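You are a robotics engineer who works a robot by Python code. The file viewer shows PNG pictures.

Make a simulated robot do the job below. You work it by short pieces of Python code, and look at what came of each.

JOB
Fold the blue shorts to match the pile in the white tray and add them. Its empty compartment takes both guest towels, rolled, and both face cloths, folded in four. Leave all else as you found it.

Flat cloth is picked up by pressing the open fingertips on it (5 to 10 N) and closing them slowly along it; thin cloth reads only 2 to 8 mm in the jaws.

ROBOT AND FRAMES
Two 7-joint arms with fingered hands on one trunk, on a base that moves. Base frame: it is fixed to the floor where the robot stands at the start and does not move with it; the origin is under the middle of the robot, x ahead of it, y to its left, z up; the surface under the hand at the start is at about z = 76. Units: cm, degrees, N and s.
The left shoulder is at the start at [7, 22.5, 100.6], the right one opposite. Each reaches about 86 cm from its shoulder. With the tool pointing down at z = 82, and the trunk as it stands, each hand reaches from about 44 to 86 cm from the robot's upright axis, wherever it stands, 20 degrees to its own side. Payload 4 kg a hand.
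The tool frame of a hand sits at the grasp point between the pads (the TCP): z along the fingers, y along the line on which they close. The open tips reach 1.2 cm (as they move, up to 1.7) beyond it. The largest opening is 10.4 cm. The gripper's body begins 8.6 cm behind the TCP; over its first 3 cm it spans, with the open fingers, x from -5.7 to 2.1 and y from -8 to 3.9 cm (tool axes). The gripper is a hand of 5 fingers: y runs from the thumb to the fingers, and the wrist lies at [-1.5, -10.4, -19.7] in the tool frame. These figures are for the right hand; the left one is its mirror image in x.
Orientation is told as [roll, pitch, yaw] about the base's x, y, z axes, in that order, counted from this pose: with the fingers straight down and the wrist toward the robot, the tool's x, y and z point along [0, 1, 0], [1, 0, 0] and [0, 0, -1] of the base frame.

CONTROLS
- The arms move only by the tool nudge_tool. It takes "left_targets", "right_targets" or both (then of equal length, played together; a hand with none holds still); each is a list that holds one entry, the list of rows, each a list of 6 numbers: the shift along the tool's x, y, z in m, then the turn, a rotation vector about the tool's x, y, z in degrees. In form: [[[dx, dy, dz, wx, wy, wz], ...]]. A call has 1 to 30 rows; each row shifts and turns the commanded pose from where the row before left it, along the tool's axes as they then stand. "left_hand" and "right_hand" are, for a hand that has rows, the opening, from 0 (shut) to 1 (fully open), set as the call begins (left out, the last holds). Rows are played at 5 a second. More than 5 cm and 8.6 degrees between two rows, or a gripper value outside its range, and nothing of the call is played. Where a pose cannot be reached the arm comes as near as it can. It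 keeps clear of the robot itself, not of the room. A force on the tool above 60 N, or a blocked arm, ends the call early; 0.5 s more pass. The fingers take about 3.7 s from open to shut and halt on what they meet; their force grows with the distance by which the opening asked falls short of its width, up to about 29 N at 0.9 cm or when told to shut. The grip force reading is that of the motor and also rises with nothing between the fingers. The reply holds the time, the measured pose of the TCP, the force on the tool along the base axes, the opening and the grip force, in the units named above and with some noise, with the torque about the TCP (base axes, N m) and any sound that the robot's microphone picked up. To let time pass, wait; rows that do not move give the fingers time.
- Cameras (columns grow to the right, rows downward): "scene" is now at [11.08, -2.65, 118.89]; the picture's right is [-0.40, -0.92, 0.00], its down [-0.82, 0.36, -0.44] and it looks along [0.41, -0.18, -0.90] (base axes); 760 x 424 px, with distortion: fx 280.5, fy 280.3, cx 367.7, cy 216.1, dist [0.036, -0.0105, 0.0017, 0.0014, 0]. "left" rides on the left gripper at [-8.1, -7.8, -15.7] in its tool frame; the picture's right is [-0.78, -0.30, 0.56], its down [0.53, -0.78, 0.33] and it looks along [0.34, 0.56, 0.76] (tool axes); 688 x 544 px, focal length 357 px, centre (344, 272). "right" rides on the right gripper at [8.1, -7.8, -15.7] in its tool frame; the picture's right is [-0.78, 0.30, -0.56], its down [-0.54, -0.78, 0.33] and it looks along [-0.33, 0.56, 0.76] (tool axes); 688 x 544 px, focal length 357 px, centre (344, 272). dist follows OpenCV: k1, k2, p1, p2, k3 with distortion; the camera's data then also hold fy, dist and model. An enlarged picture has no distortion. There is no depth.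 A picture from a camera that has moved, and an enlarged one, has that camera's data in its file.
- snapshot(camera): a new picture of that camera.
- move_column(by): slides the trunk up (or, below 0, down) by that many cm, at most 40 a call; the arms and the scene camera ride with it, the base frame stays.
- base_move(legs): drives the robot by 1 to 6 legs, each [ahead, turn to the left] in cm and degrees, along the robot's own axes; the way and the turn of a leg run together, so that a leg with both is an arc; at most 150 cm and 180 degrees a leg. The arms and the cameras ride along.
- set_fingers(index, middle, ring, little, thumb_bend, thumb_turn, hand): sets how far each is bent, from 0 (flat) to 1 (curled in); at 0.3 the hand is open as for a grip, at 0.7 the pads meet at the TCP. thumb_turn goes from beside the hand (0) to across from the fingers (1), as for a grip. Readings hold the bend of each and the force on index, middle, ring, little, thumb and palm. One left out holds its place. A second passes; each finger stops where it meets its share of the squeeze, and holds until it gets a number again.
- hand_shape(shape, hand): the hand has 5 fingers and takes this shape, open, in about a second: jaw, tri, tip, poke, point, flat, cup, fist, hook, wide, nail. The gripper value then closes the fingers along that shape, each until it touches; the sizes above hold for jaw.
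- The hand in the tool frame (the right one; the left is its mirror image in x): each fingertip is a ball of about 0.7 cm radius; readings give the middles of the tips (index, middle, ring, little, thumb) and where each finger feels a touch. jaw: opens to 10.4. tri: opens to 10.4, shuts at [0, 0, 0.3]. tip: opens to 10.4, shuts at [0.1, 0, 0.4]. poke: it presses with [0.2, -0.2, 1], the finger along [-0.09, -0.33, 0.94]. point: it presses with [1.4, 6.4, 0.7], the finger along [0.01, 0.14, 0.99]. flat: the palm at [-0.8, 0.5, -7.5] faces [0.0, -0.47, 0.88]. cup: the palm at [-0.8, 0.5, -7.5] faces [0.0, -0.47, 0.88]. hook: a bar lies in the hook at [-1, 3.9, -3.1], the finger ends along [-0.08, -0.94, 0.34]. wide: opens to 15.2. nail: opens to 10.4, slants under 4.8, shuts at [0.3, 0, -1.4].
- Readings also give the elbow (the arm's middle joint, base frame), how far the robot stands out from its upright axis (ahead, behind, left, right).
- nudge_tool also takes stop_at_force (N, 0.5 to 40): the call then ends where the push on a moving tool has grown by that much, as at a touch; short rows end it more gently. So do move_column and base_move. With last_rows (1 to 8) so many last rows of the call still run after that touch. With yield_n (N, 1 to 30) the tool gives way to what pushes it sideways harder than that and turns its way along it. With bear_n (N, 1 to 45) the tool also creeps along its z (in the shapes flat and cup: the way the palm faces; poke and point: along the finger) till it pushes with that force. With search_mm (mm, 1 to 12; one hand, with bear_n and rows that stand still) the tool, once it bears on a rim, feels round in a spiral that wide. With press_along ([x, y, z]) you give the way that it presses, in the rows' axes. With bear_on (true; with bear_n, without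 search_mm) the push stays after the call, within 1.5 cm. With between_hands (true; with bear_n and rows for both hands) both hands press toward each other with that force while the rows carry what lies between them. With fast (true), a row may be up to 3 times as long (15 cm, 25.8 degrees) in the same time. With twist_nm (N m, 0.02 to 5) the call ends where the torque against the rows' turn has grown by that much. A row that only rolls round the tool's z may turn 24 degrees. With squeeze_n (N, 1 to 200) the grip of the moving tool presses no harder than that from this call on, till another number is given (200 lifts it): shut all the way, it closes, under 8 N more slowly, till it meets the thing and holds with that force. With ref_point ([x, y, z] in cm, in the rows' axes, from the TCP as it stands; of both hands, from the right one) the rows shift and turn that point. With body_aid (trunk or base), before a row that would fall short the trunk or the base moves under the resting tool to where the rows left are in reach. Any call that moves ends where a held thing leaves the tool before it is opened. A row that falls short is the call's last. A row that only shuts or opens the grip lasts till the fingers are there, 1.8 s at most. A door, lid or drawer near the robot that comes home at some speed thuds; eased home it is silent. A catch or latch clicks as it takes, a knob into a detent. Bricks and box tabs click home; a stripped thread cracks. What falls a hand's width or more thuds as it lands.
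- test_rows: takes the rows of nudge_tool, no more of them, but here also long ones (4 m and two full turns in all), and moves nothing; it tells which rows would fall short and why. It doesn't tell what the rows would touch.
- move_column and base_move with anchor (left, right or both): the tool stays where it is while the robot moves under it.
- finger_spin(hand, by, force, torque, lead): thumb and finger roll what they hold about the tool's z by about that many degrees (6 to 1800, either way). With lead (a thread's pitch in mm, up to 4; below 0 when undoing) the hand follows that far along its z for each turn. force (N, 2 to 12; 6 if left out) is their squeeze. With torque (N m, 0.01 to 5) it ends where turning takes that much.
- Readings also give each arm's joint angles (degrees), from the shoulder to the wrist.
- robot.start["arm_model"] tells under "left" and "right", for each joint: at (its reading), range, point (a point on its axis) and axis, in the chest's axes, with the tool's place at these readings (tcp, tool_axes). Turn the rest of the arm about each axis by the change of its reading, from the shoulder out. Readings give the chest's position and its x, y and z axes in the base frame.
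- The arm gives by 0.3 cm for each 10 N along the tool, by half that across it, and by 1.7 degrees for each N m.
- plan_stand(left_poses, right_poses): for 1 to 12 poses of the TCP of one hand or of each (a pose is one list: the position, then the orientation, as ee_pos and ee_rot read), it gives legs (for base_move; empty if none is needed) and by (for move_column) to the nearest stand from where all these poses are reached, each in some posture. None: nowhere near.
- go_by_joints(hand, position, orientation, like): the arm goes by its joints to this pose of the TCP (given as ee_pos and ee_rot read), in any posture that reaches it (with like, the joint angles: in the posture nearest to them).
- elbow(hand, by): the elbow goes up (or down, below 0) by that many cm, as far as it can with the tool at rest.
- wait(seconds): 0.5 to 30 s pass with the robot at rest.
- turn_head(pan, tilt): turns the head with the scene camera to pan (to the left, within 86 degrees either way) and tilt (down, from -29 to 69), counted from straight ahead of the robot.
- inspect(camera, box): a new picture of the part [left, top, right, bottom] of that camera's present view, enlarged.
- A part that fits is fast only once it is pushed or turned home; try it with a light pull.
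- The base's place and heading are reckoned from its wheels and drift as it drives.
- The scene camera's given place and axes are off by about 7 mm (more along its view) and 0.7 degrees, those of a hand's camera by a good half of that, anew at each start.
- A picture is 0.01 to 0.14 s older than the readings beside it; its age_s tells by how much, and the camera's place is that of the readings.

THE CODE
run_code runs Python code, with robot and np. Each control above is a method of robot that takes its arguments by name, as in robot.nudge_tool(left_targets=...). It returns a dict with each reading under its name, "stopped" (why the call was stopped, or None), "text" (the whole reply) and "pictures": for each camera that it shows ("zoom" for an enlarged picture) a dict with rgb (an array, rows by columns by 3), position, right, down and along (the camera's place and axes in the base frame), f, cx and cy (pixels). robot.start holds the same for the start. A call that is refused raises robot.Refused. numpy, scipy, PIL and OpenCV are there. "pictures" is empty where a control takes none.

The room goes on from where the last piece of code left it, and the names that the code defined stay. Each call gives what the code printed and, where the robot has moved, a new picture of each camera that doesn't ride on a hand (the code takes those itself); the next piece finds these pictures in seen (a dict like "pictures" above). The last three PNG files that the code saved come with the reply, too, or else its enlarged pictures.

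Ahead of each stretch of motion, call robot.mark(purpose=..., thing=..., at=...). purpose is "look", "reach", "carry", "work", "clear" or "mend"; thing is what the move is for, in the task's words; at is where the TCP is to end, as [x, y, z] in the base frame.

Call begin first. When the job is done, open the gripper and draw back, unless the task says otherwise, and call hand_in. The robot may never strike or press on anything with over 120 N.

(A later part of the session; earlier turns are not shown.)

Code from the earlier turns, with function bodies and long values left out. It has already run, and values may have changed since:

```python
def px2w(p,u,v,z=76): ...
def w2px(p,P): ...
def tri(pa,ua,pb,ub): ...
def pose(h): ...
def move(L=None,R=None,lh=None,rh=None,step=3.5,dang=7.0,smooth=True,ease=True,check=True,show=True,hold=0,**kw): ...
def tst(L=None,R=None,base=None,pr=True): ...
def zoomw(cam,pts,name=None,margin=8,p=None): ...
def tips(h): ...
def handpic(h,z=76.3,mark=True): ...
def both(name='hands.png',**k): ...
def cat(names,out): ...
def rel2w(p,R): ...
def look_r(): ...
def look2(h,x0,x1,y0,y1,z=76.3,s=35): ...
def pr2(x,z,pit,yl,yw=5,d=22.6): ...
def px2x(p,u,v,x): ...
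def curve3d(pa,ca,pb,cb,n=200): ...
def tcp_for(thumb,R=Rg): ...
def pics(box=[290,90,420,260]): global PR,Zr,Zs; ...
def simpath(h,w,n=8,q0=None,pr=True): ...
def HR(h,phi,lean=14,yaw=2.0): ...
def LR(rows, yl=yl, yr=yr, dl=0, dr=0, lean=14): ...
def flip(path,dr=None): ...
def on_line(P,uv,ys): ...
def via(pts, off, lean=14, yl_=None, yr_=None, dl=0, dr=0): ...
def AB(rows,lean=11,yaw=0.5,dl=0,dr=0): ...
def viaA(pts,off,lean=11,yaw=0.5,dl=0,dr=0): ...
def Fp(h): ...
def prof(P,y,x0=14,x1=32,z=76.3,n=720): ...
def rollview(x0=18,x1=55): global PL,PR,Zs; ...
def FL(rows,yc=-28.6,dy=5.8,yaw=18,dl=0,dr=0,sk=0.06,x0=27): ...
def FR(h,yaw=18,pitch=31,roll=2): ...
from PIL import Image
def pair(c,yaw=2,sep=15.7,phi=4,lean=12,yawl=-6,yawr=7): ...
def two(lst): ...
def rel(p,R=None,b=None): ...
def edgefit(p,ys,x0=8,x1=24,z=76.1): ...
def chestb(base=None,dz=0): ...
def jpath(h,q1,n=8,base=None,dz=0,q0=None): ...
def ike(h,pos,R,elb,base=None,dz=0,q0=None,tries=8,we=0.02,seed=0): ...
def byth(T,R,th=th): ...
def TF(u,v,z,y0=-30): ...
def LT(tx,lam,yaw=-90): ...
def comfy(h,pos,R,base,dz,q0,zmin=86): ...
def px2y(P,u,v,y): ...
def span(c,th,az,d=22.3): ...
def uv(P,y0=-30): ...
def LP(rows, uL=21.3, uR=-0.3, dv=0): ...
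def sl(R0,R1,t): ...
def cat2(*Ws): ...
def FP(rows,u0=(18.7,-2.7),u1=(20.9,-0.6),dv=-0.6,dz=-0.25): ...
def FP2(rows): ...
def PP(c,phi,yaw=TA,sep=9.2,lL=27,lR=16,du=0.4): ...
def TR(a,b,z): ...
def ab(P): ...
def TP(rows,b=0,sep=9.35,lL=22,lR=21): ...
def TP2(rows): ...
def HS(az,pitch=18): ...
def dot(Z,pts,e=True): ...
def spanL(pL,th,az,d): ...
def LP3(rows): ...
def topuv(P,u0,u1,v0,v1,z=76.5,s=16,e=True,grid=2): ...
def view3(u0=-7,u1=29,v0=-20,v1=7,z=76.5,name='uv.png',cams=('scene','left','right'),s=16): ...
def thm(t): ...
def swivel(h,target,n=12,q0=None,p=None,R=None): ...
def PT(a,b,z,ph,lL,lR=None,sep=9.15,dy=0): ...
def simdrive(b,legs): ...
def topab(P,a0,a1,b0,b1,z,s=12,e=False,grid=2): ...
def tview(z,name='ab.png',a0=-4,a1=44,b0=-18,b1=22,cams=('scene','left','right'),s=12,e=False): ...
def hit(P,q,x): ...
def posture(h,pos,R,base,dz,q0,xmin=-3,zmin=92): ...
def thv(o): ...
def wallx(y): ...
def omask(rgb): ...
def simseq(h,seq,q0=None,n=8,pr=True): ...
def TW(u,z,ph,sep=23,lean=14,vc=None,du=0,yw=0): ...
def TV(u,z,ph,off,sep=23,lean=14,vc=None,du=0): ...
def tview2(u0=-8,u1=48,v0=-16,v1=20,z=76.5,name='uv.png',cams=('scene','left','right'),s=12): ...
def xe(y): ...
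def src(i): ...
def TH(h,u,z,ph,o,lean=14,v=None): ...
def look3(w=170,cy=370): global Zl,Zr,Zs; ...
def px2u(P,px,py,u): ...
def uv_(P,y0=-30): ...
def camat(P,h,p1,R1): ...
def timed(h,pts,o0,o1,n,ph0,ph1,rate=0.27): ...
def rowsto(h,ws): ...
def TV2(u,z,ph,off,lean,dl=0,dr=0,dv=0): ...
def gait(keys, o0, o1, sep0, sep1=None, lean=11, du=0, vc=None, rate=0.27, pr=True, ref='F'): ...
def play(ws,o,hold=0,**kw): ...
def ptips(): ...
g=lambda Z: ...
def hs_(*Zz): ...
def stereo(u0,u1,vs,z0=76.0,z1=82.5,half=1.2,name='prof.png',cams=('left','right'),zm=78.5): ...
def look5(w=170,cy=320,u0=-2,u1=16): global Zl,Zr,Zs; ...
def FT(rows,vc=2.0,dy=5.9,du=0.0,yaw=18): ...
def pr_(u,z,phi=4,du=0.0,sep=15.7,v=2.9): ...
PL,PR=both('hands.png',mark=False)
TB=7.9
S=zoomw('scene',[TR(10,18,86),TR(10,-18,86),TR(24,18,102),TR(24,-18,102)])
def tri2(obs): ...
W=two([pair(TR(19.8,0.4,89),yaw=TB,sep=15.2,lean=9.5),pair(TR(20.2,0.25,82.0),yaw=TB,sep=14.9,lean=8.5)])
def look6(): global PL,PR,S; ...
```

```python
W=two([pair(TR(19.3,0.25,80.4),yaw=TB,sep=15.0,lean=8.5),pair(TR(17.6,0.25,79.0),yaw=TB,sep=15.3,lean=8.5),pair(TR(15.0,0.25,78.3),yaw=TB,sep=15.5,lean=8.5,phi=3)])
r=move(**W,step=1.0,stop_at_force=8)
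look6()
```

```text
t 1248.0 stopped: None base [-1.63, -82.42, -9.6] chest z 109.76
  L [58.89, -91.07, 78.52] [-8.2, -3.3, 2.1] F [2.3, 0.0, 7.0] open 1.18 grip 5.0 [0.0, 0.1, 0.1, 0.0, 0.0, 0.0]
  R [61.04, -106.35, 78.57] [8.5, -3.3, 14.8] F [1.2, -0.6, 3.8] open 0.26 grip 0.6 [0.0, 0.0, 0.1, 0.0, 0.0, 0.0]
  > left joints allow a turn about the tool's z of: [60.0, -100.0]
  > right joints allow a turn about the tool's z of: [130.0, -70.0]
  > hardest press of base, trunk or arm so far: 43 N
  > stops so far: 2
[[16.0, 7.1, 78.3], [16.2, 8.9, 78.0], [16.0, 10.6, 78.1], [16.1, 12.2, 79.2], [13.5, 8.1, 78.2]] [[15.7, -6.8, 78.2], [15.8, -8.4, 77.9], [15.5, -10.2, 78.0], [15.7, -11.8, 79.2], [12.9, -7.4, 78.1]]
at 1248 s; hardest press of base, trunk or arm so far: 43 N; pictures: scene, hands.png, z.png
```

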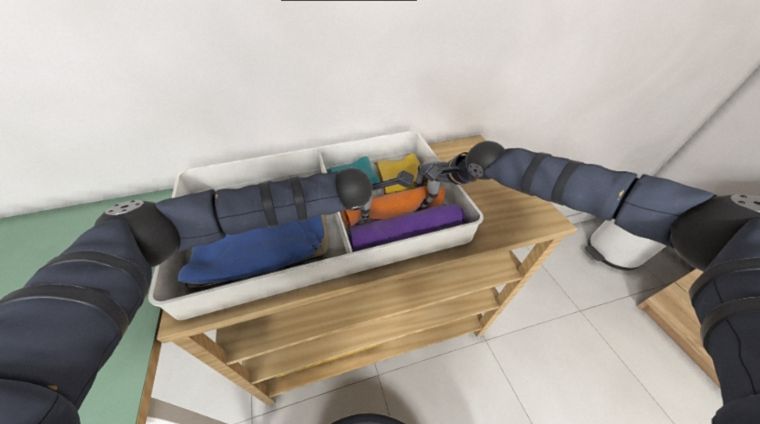

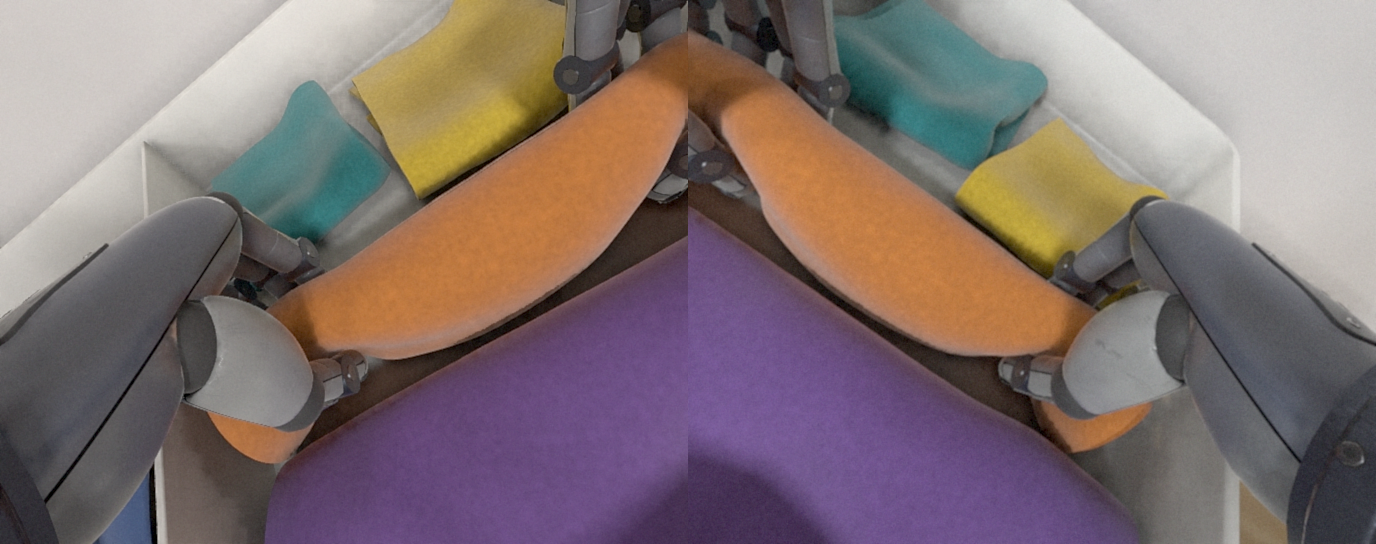

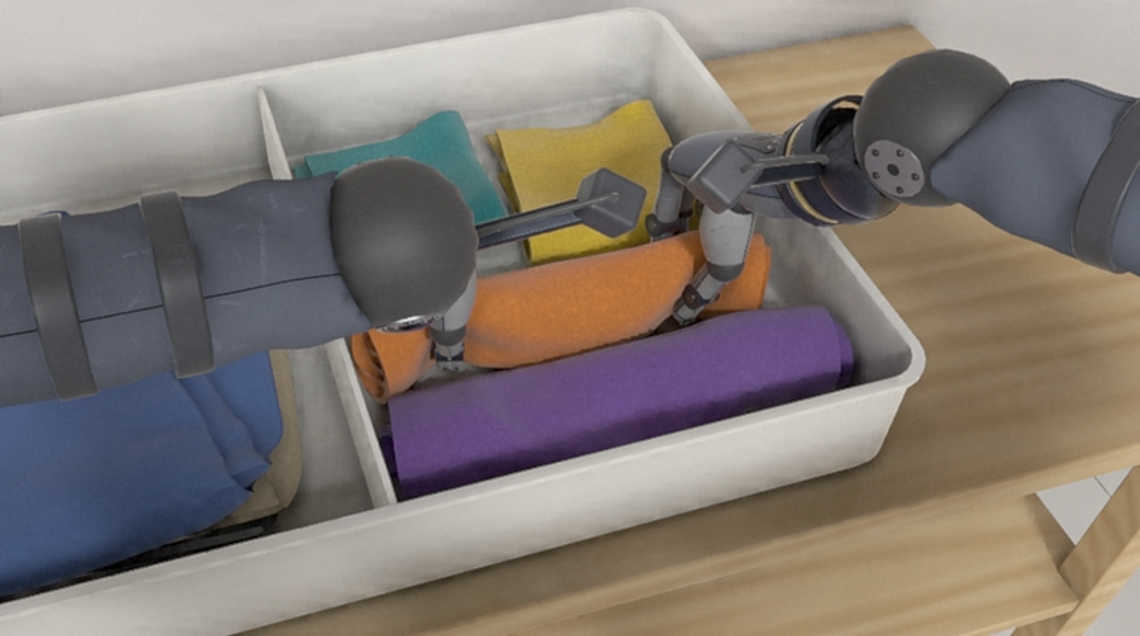

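```python
robot.mark(purpose='clear',thing='orange guest towel (rolled)',at=pair(TR(15,0.25,90),yaw=TB,sep=17)[1][0].round(1).tolist())
W=two([pair(TR(15.6,0.25,78.85),yaw=TB,sep=15.3,lean=8.5,phi=0)])
r=move(**W,lh=0.61,rh=0.61,squeeze_n=200,step=0.1,dang=0.4,ease=False,hold=3,show=False)
print(r['stopped'],r['left_ft_force'],r['right_ft_force'],r['left_opening'],r['right_opening'])
look6()
```

```text
None [-0.5, -0.1, 2.2] [-0.5, -1.6, -0.7] 6.46 6.18
[[19.5, 6.8, 78.3], [19.6, 8.5, 78.1], [19.9, 10.2, 78.1], [20.2, 11.7, 79.1], [11.6, 8.3, 78.4]] [[19.4, -6.4, 78.3], [19.5, -8.0, 78.1], [19.8, -9.6, 78.3], [20.3, -11.3, 79.2], [11.6, -7.9, 78.5]]
at 1251 s; hardest press of base, trunk or arm so far: 43 N; pictures: scene, hands.png, z.png
```

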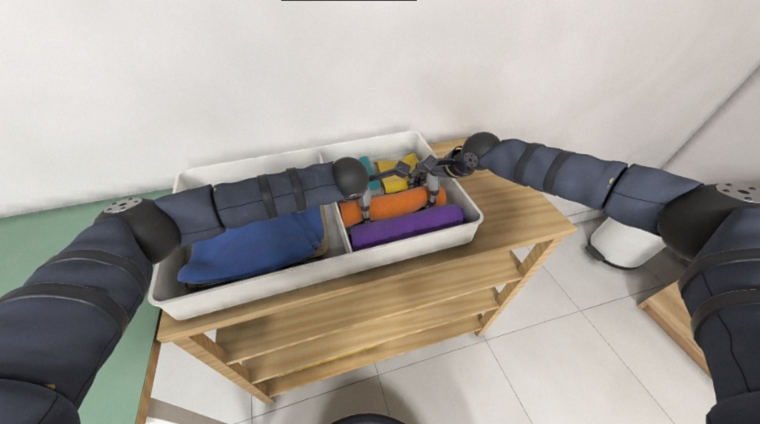

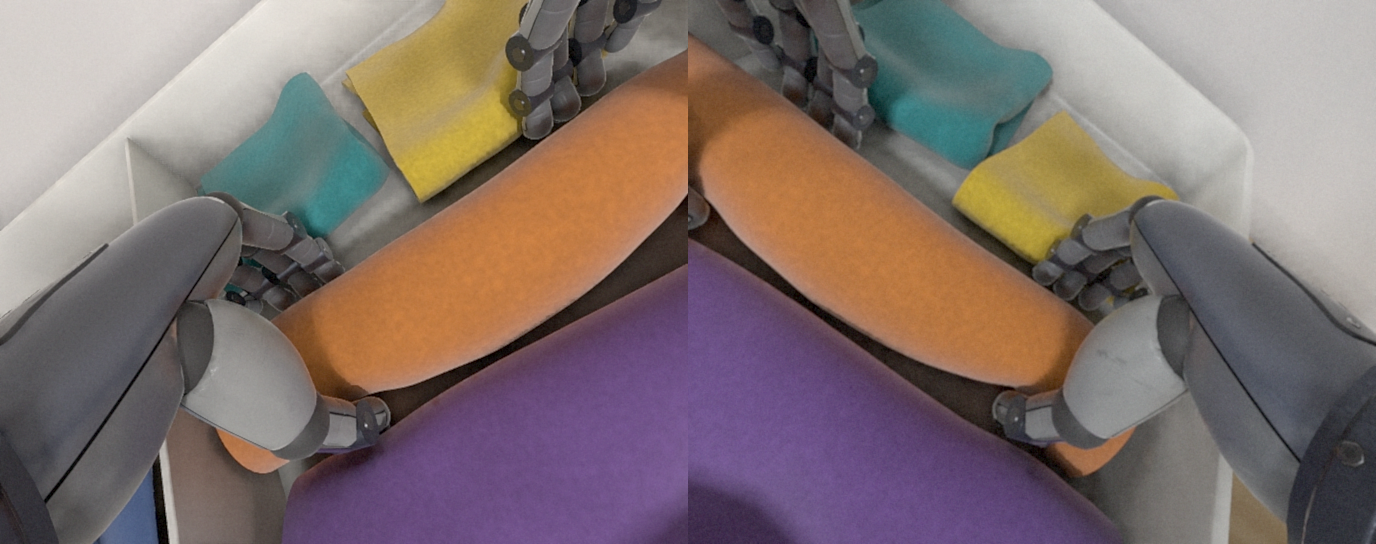

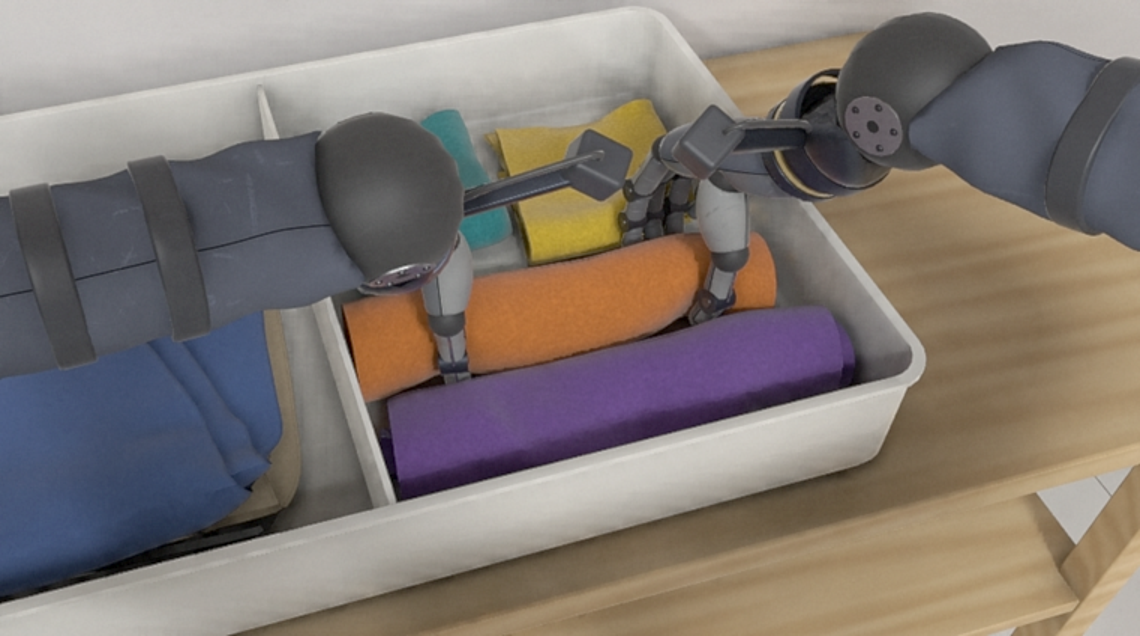

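```python
W=two([pair(TR(15.5,0.25,83.5),yaw=TB,sep=15.3,lean=9,phi=0),pair(TR(15,0.5,90),yaw=TB,sep=20,lean=10,phi=4),pair(TR(12,1,96),yaw=TB,sep=36,lean=12,phi=10)])
simpath('left',W['L']);simpath('right',W['R'])
r=move(**W,step=2.2)
look6()
tview(78.5,'ab.png',a0=-4,a1=40,b0=-18,b1=18,s=13)
```

```text
[ 75.4  20.1 -82.6  90.1  40.6 -78.9  86.1] 0.0 elbow [ 40.7 -56.9 102. ]
[ 79.9  25.6 -79.7 100.   42.1 -83.9  87. ] 0.01 elbow [ 40.7 -53.8 104.7]
[ 82.6  41.8 -75.4 121.   43.5 -88.   89. ] 0.03 elbow [ 37.6 -45.1 106.9]
[ 84.7  36.8 -93.9  78.1  82.4 -44.5  22.6] 0.0 elbow [  25.6 -128.   107. ]
[ 88.9  42.1 -90.7  82.1  86.  -46.6  20.1] 0.01 elbow [  23.5 -130.1  109.2]
[ 90.2  53.7 -84.8  83.9  96.6 -47.5   6.4] 0.02 elbow [  18.1 -134.1  110. ]
t 1253.5 stopped: None base [-1.63, -82.42, -9.6] chest z 109.67
  L [54.37, -80.57, 96.03] [-11.9, -10.0, 1.7] F [-0.6, -0.4, 4.4] open 6.46 grip 0.0 [0.0, 0.0, 0.0, 0.1, 0.0, 0.1]
  R [59.48, -116.22, 95.98] [12.1, -10.0, 15.1] F [0.3, 0.9, 0.3] open 6.19 grip 0.1 [0.0, 0.0, 0.0, 0.0, 0.0, 0.0]
  > left joints allow a turn about the tool's z of: [240.0, -90.0]
  > right joints allow a turn about the tool's z of: [150.0, -80.0]
  > hardest press of base, trunk or arm so far: 43 N
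  > stops so far: 2
[[15.8, 17.9, 96.4], [16.0, 19.6, 96.1], [16.3, 21.3, 96.1], [16.4, 22.9, 97.0], [8.1, 19.4, 95.0]] [[15.8, -15.9, 96.4], [16.1, -17.5, 96.1], [16.3, -19.2, 96.1], [16.7, -20.9, 97.0], [8.1, -17.5, 95.1]]
at 1253 s; hardest press of base, trunk or arm so far: 43 N; pictures: scene, hands.png, z.png, ab.png
```

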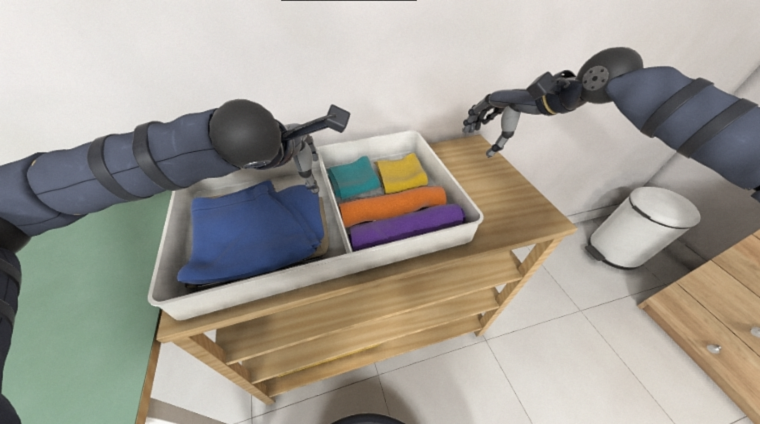

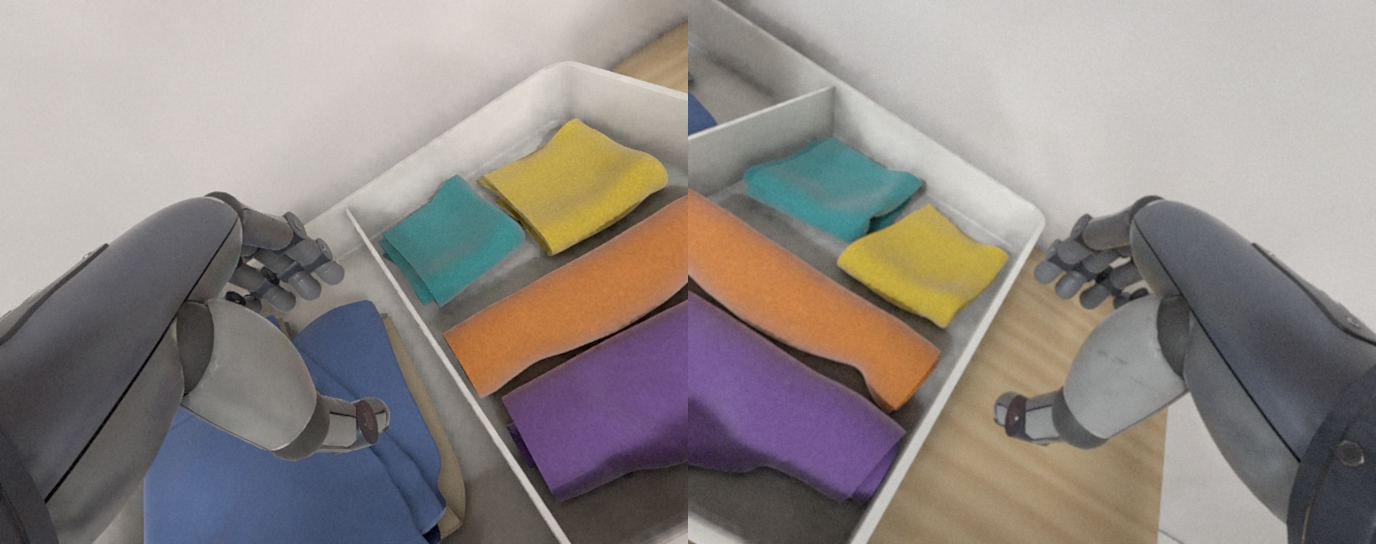

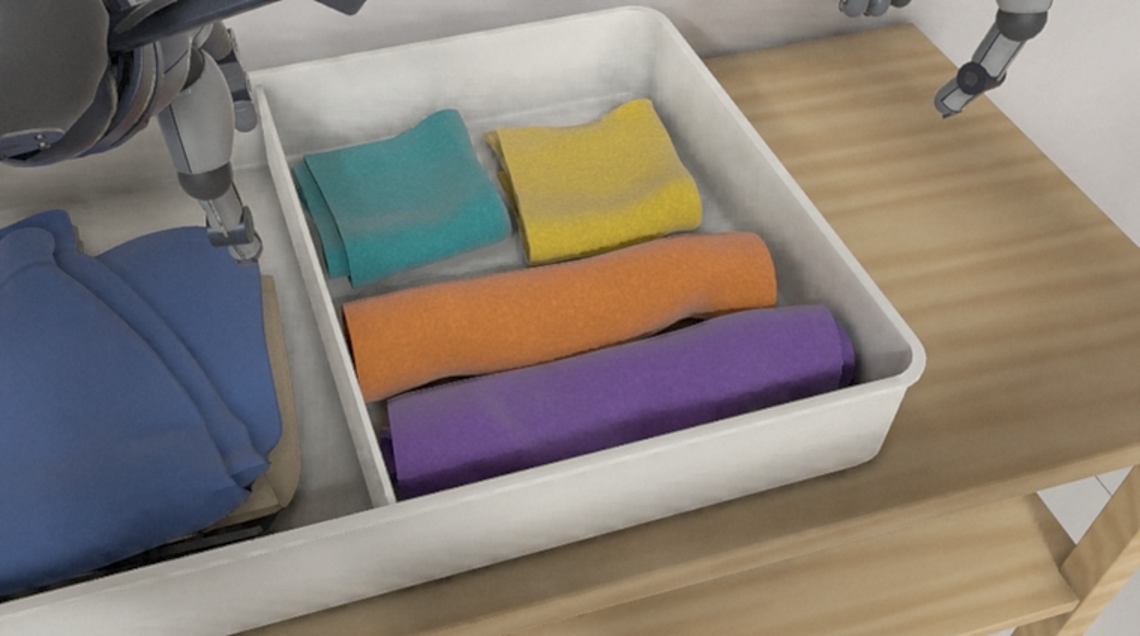

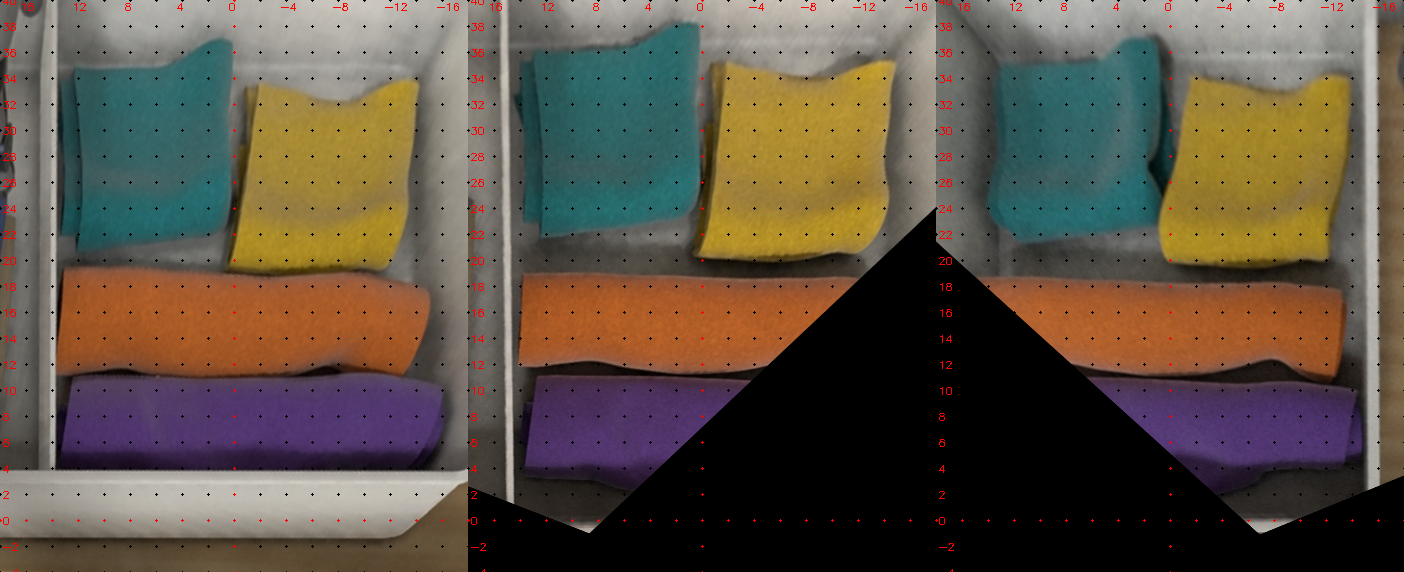

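```python
Zl=robot.inspect(camera='left',box=[420,260,688,544])['pictures']['zoom'];Zr=robot.inspect(camera='right',box=[0,260,280,544])['pictures']['zoom']
gg=lambda Z,p=0.5:(255*(Z['rgb']/255.)**p).astype(np.uint8)
Image.fromarray(np.hstack([gg(Zl),gg(Zr)])).save('h.png')
S=zoomw('scene',[TR(-2,52,76),TR(-2,14,76),TR(38,52,84),TR(38,14,84)]);Image.fromarray(g(S)).resize((1140,636)).save('z.png')
tview(81,'ab.png',a0=-4,a1=40,b0=12,b1=54,cams=('scene','left'),s=14)
```

```text
at 1253 s; hardest press of base, trunk or arm so far: 43 N; pictures: h.png, z.png, ab.png
```

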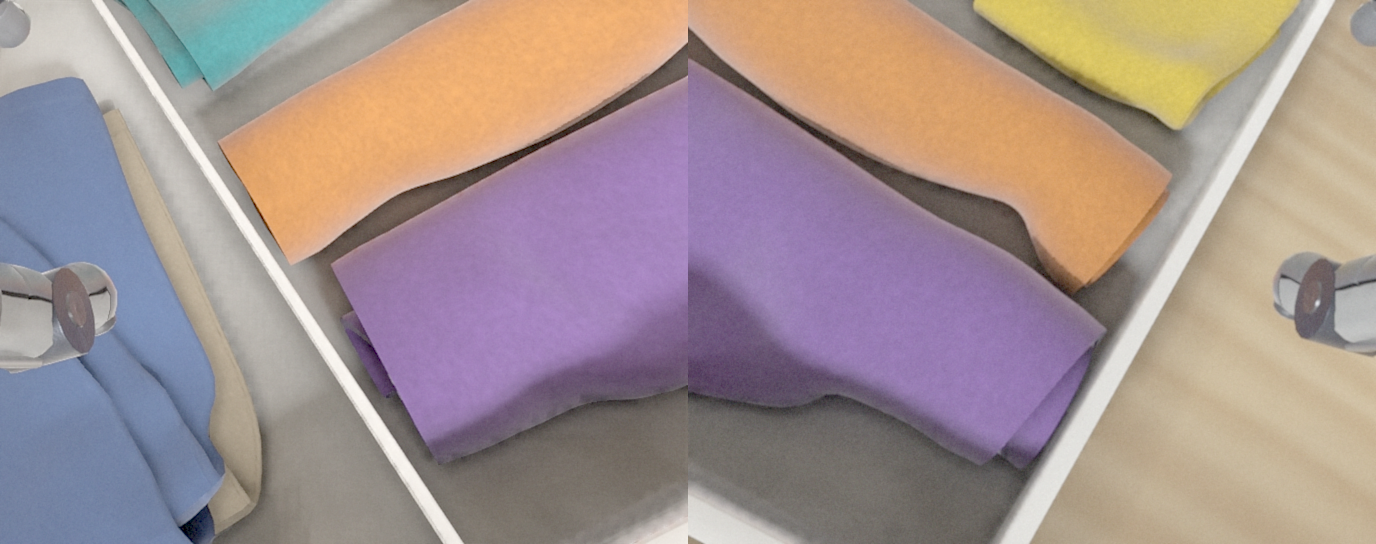

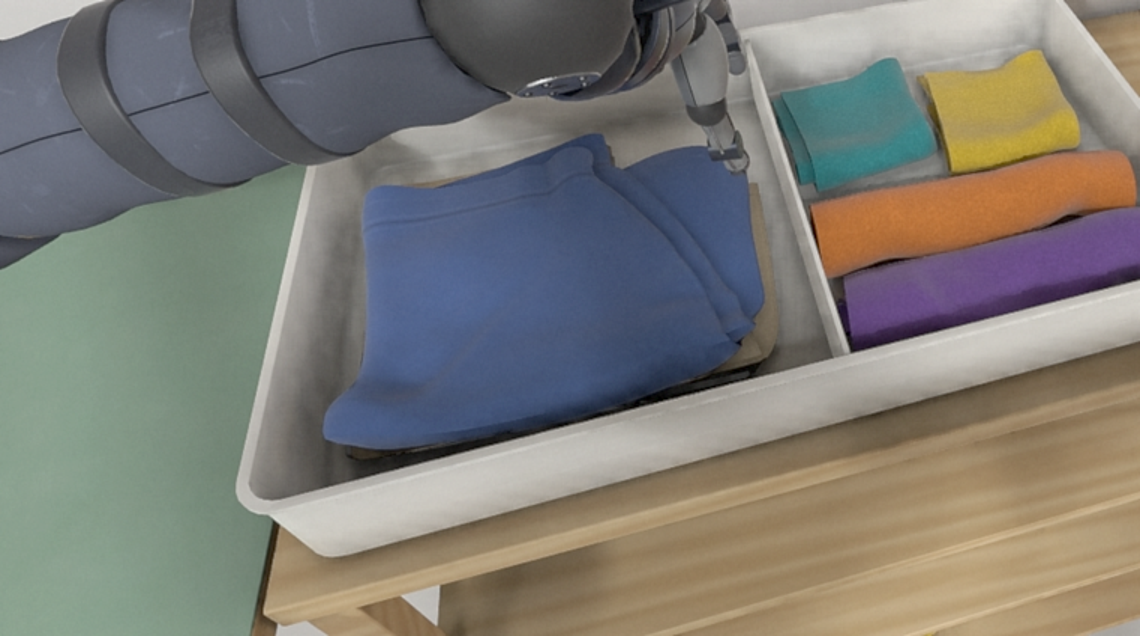

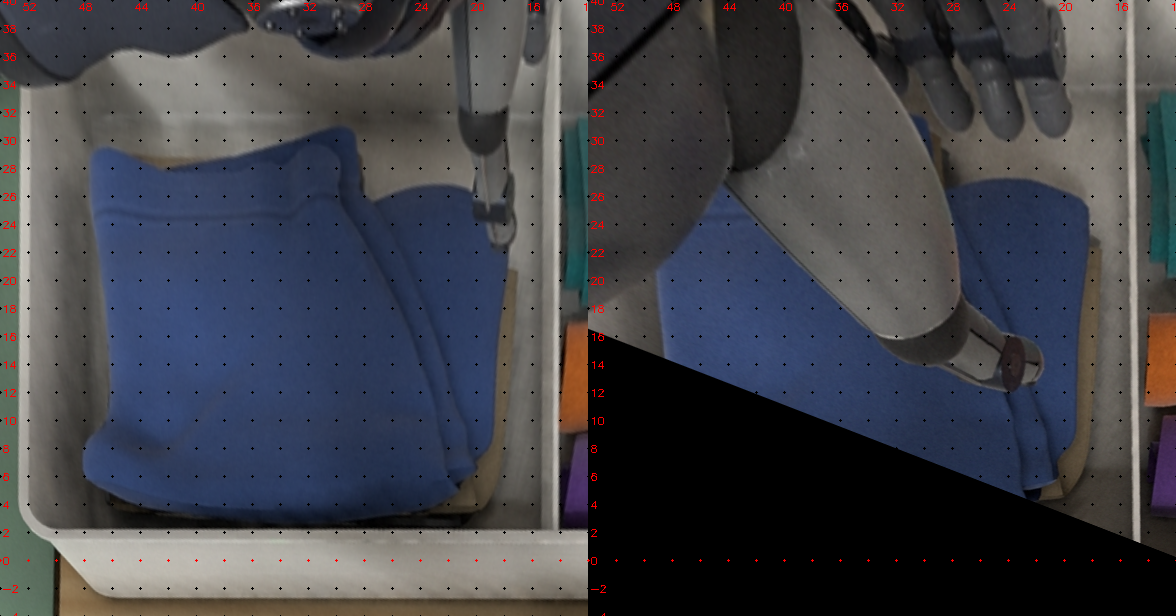

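```python
W=dict(L=[(TR(-8,30,97),HR('left',35,12,TB-12))],R=[(TR(-6,-12,97),HR('right',35,12,TB+2))])
simpath('left',W['L']);simpath('right',W['R']);s=tst(**W)
if 'every row' in s:
    robot.mark(purpose='clear',thing='white tray',at=W['R'][0][0].round(1).tolist())
    r=move(**W,lh=1.0,rh=1.0,step=2.8,dang=5)
    P=robot.snapshot(camera='scene')['pictures']['scene'];Image.fromarray(P['rgb']).resize((1520,848),Image.LANCZOS).save('s.png')
    PL,PR=both('hands.png',mark=False)
```

```text
[ 129.9  -13.1 -117.   140.    80.  -111.   168. ] 13.77 elbow [ 31.9 -74.4 129.4]
[ 79.   93.5 -86.5 136.7  36.  -18.   62. ] 0.02 elbow [  -4.  -138.2  109.8]
left hand would fall short: row 1 (row 1: joint 4 at its end (1 is at the shoulder); short by 14.1 cm and 15.0 degrees; the last pose is in reach with the trunk moved by 20.0 cm; with body_aid the robot looks for a place from which the rows are in reach)
at 1253 s; hardest press of base, trunk or arm so far: 43 N; pictures: scene
```

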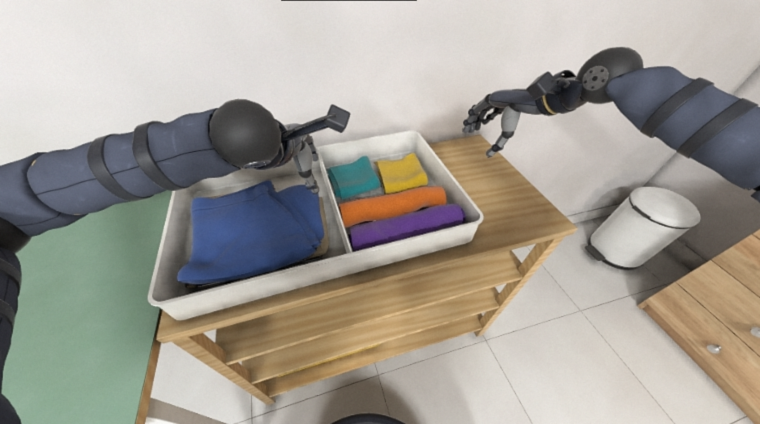

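```python
best=None
for aL,bL,zL,ph in [(0,14,99,15),(2,14,99,15),(4,16,100,12),(5,18,100,10)]:
    W=dict(L=[(TR(aL,bL,zL),HR('left',ph,12,TB-10))],R=[(TR(-2,-18,99),HR('right',15,12,TB))])
    simpath('left',W['L']);simpath('right',W['R']);s=tst(**W)
    if 'every row' in s: best=W;break
```

```text
[  87.4   26.8  -76.4  134.8   42.6 -107.2  104.2] 0.0 elbow [ 40.9 -53.2 108.8]
[ 92.2  80.9 -83.1 116.5  86.9 -45.2  23.7] 0.0 elbow [   3.2 -138.6  110.2]
every row is in reach
at 1253 s; hardest press of base, trunk or arm so far: 43 N; pictures: scene
```

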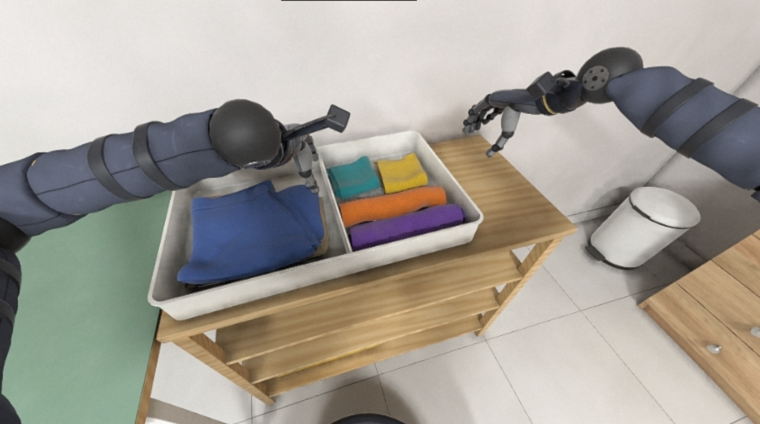

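```python
W=dict(L=[(TR(2,15,100),HR('left',14,12,TB-10))],R=[(TR(0,-18,100),HR('right',15,12,TB))])
robot.mark(purpose='clear',thing='white tray',at=W['R'][0][0].round(1).tolist())
r=move(**W,lh=1.0,rh=1.0,step=2.0,dang=5)
PL,PR=both('hands.png',mark=False)
```

```text
t 1255.7 stopped: None base [-1.63, -82.42, -9.6] chest z 109.65
  L [45.12, -85.91, 99.99] [-12.1, -13.8, -1.8] F [-0.7, -2.3, 2.2] open 9.62 grip 0.1 [0.0, 0.1, 0.1, 0.0, 0.0, 0.1]
  R [47.6, -118.81, 100.02] [11.9, -15.0, 8.1] F [-0.1, -0.5, -1.0] open 10.3 grip 0.0 [0.0, 0.0, 0.1, 0.1, 0.1, 0.1]
  > left joints allow a turn about the tool's z of: [260.0, -70.0]
  > right joints allow a turn about the tool's z of: [150.0, -180.0]
  > hardest press of base, trunk or arm so far: 43 N
  > stops so far: 2
at 1257 s; hardest press of base, trunk or arm so far: 43 N; pictures: scene, hands.png
```

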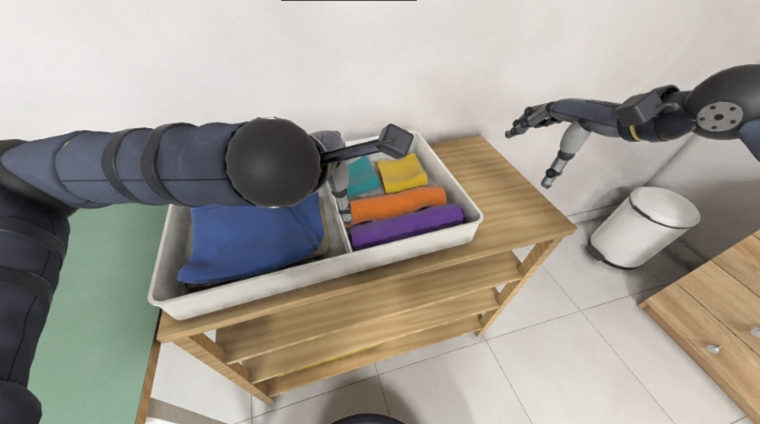

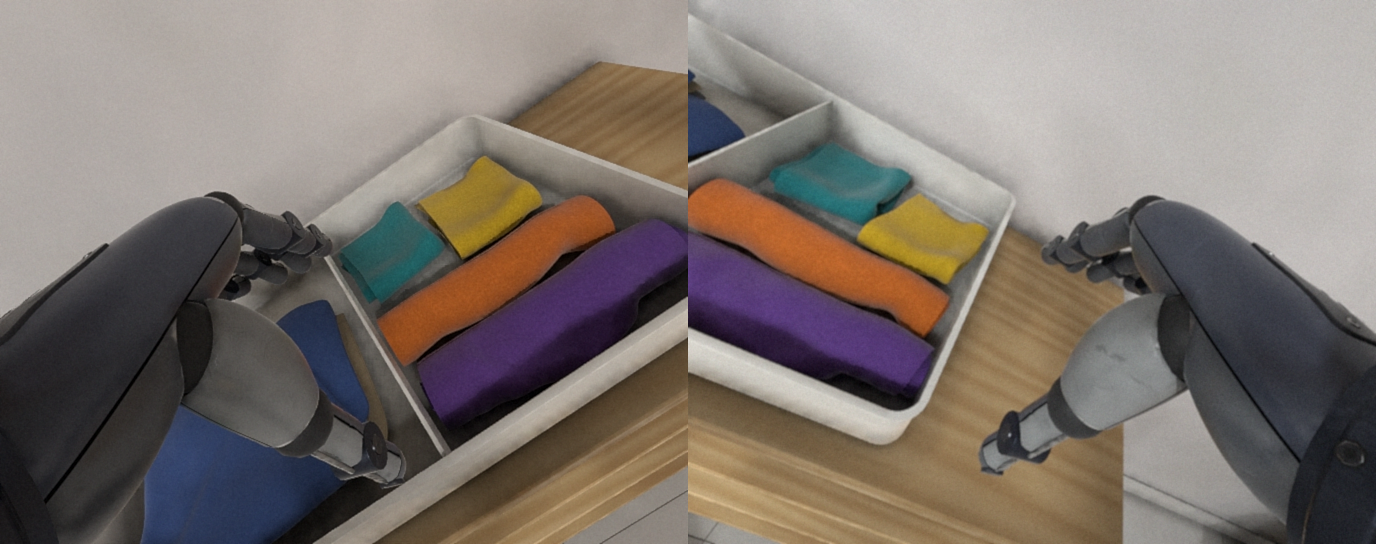

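Request:
hand_in()

```text
Handed in.
```

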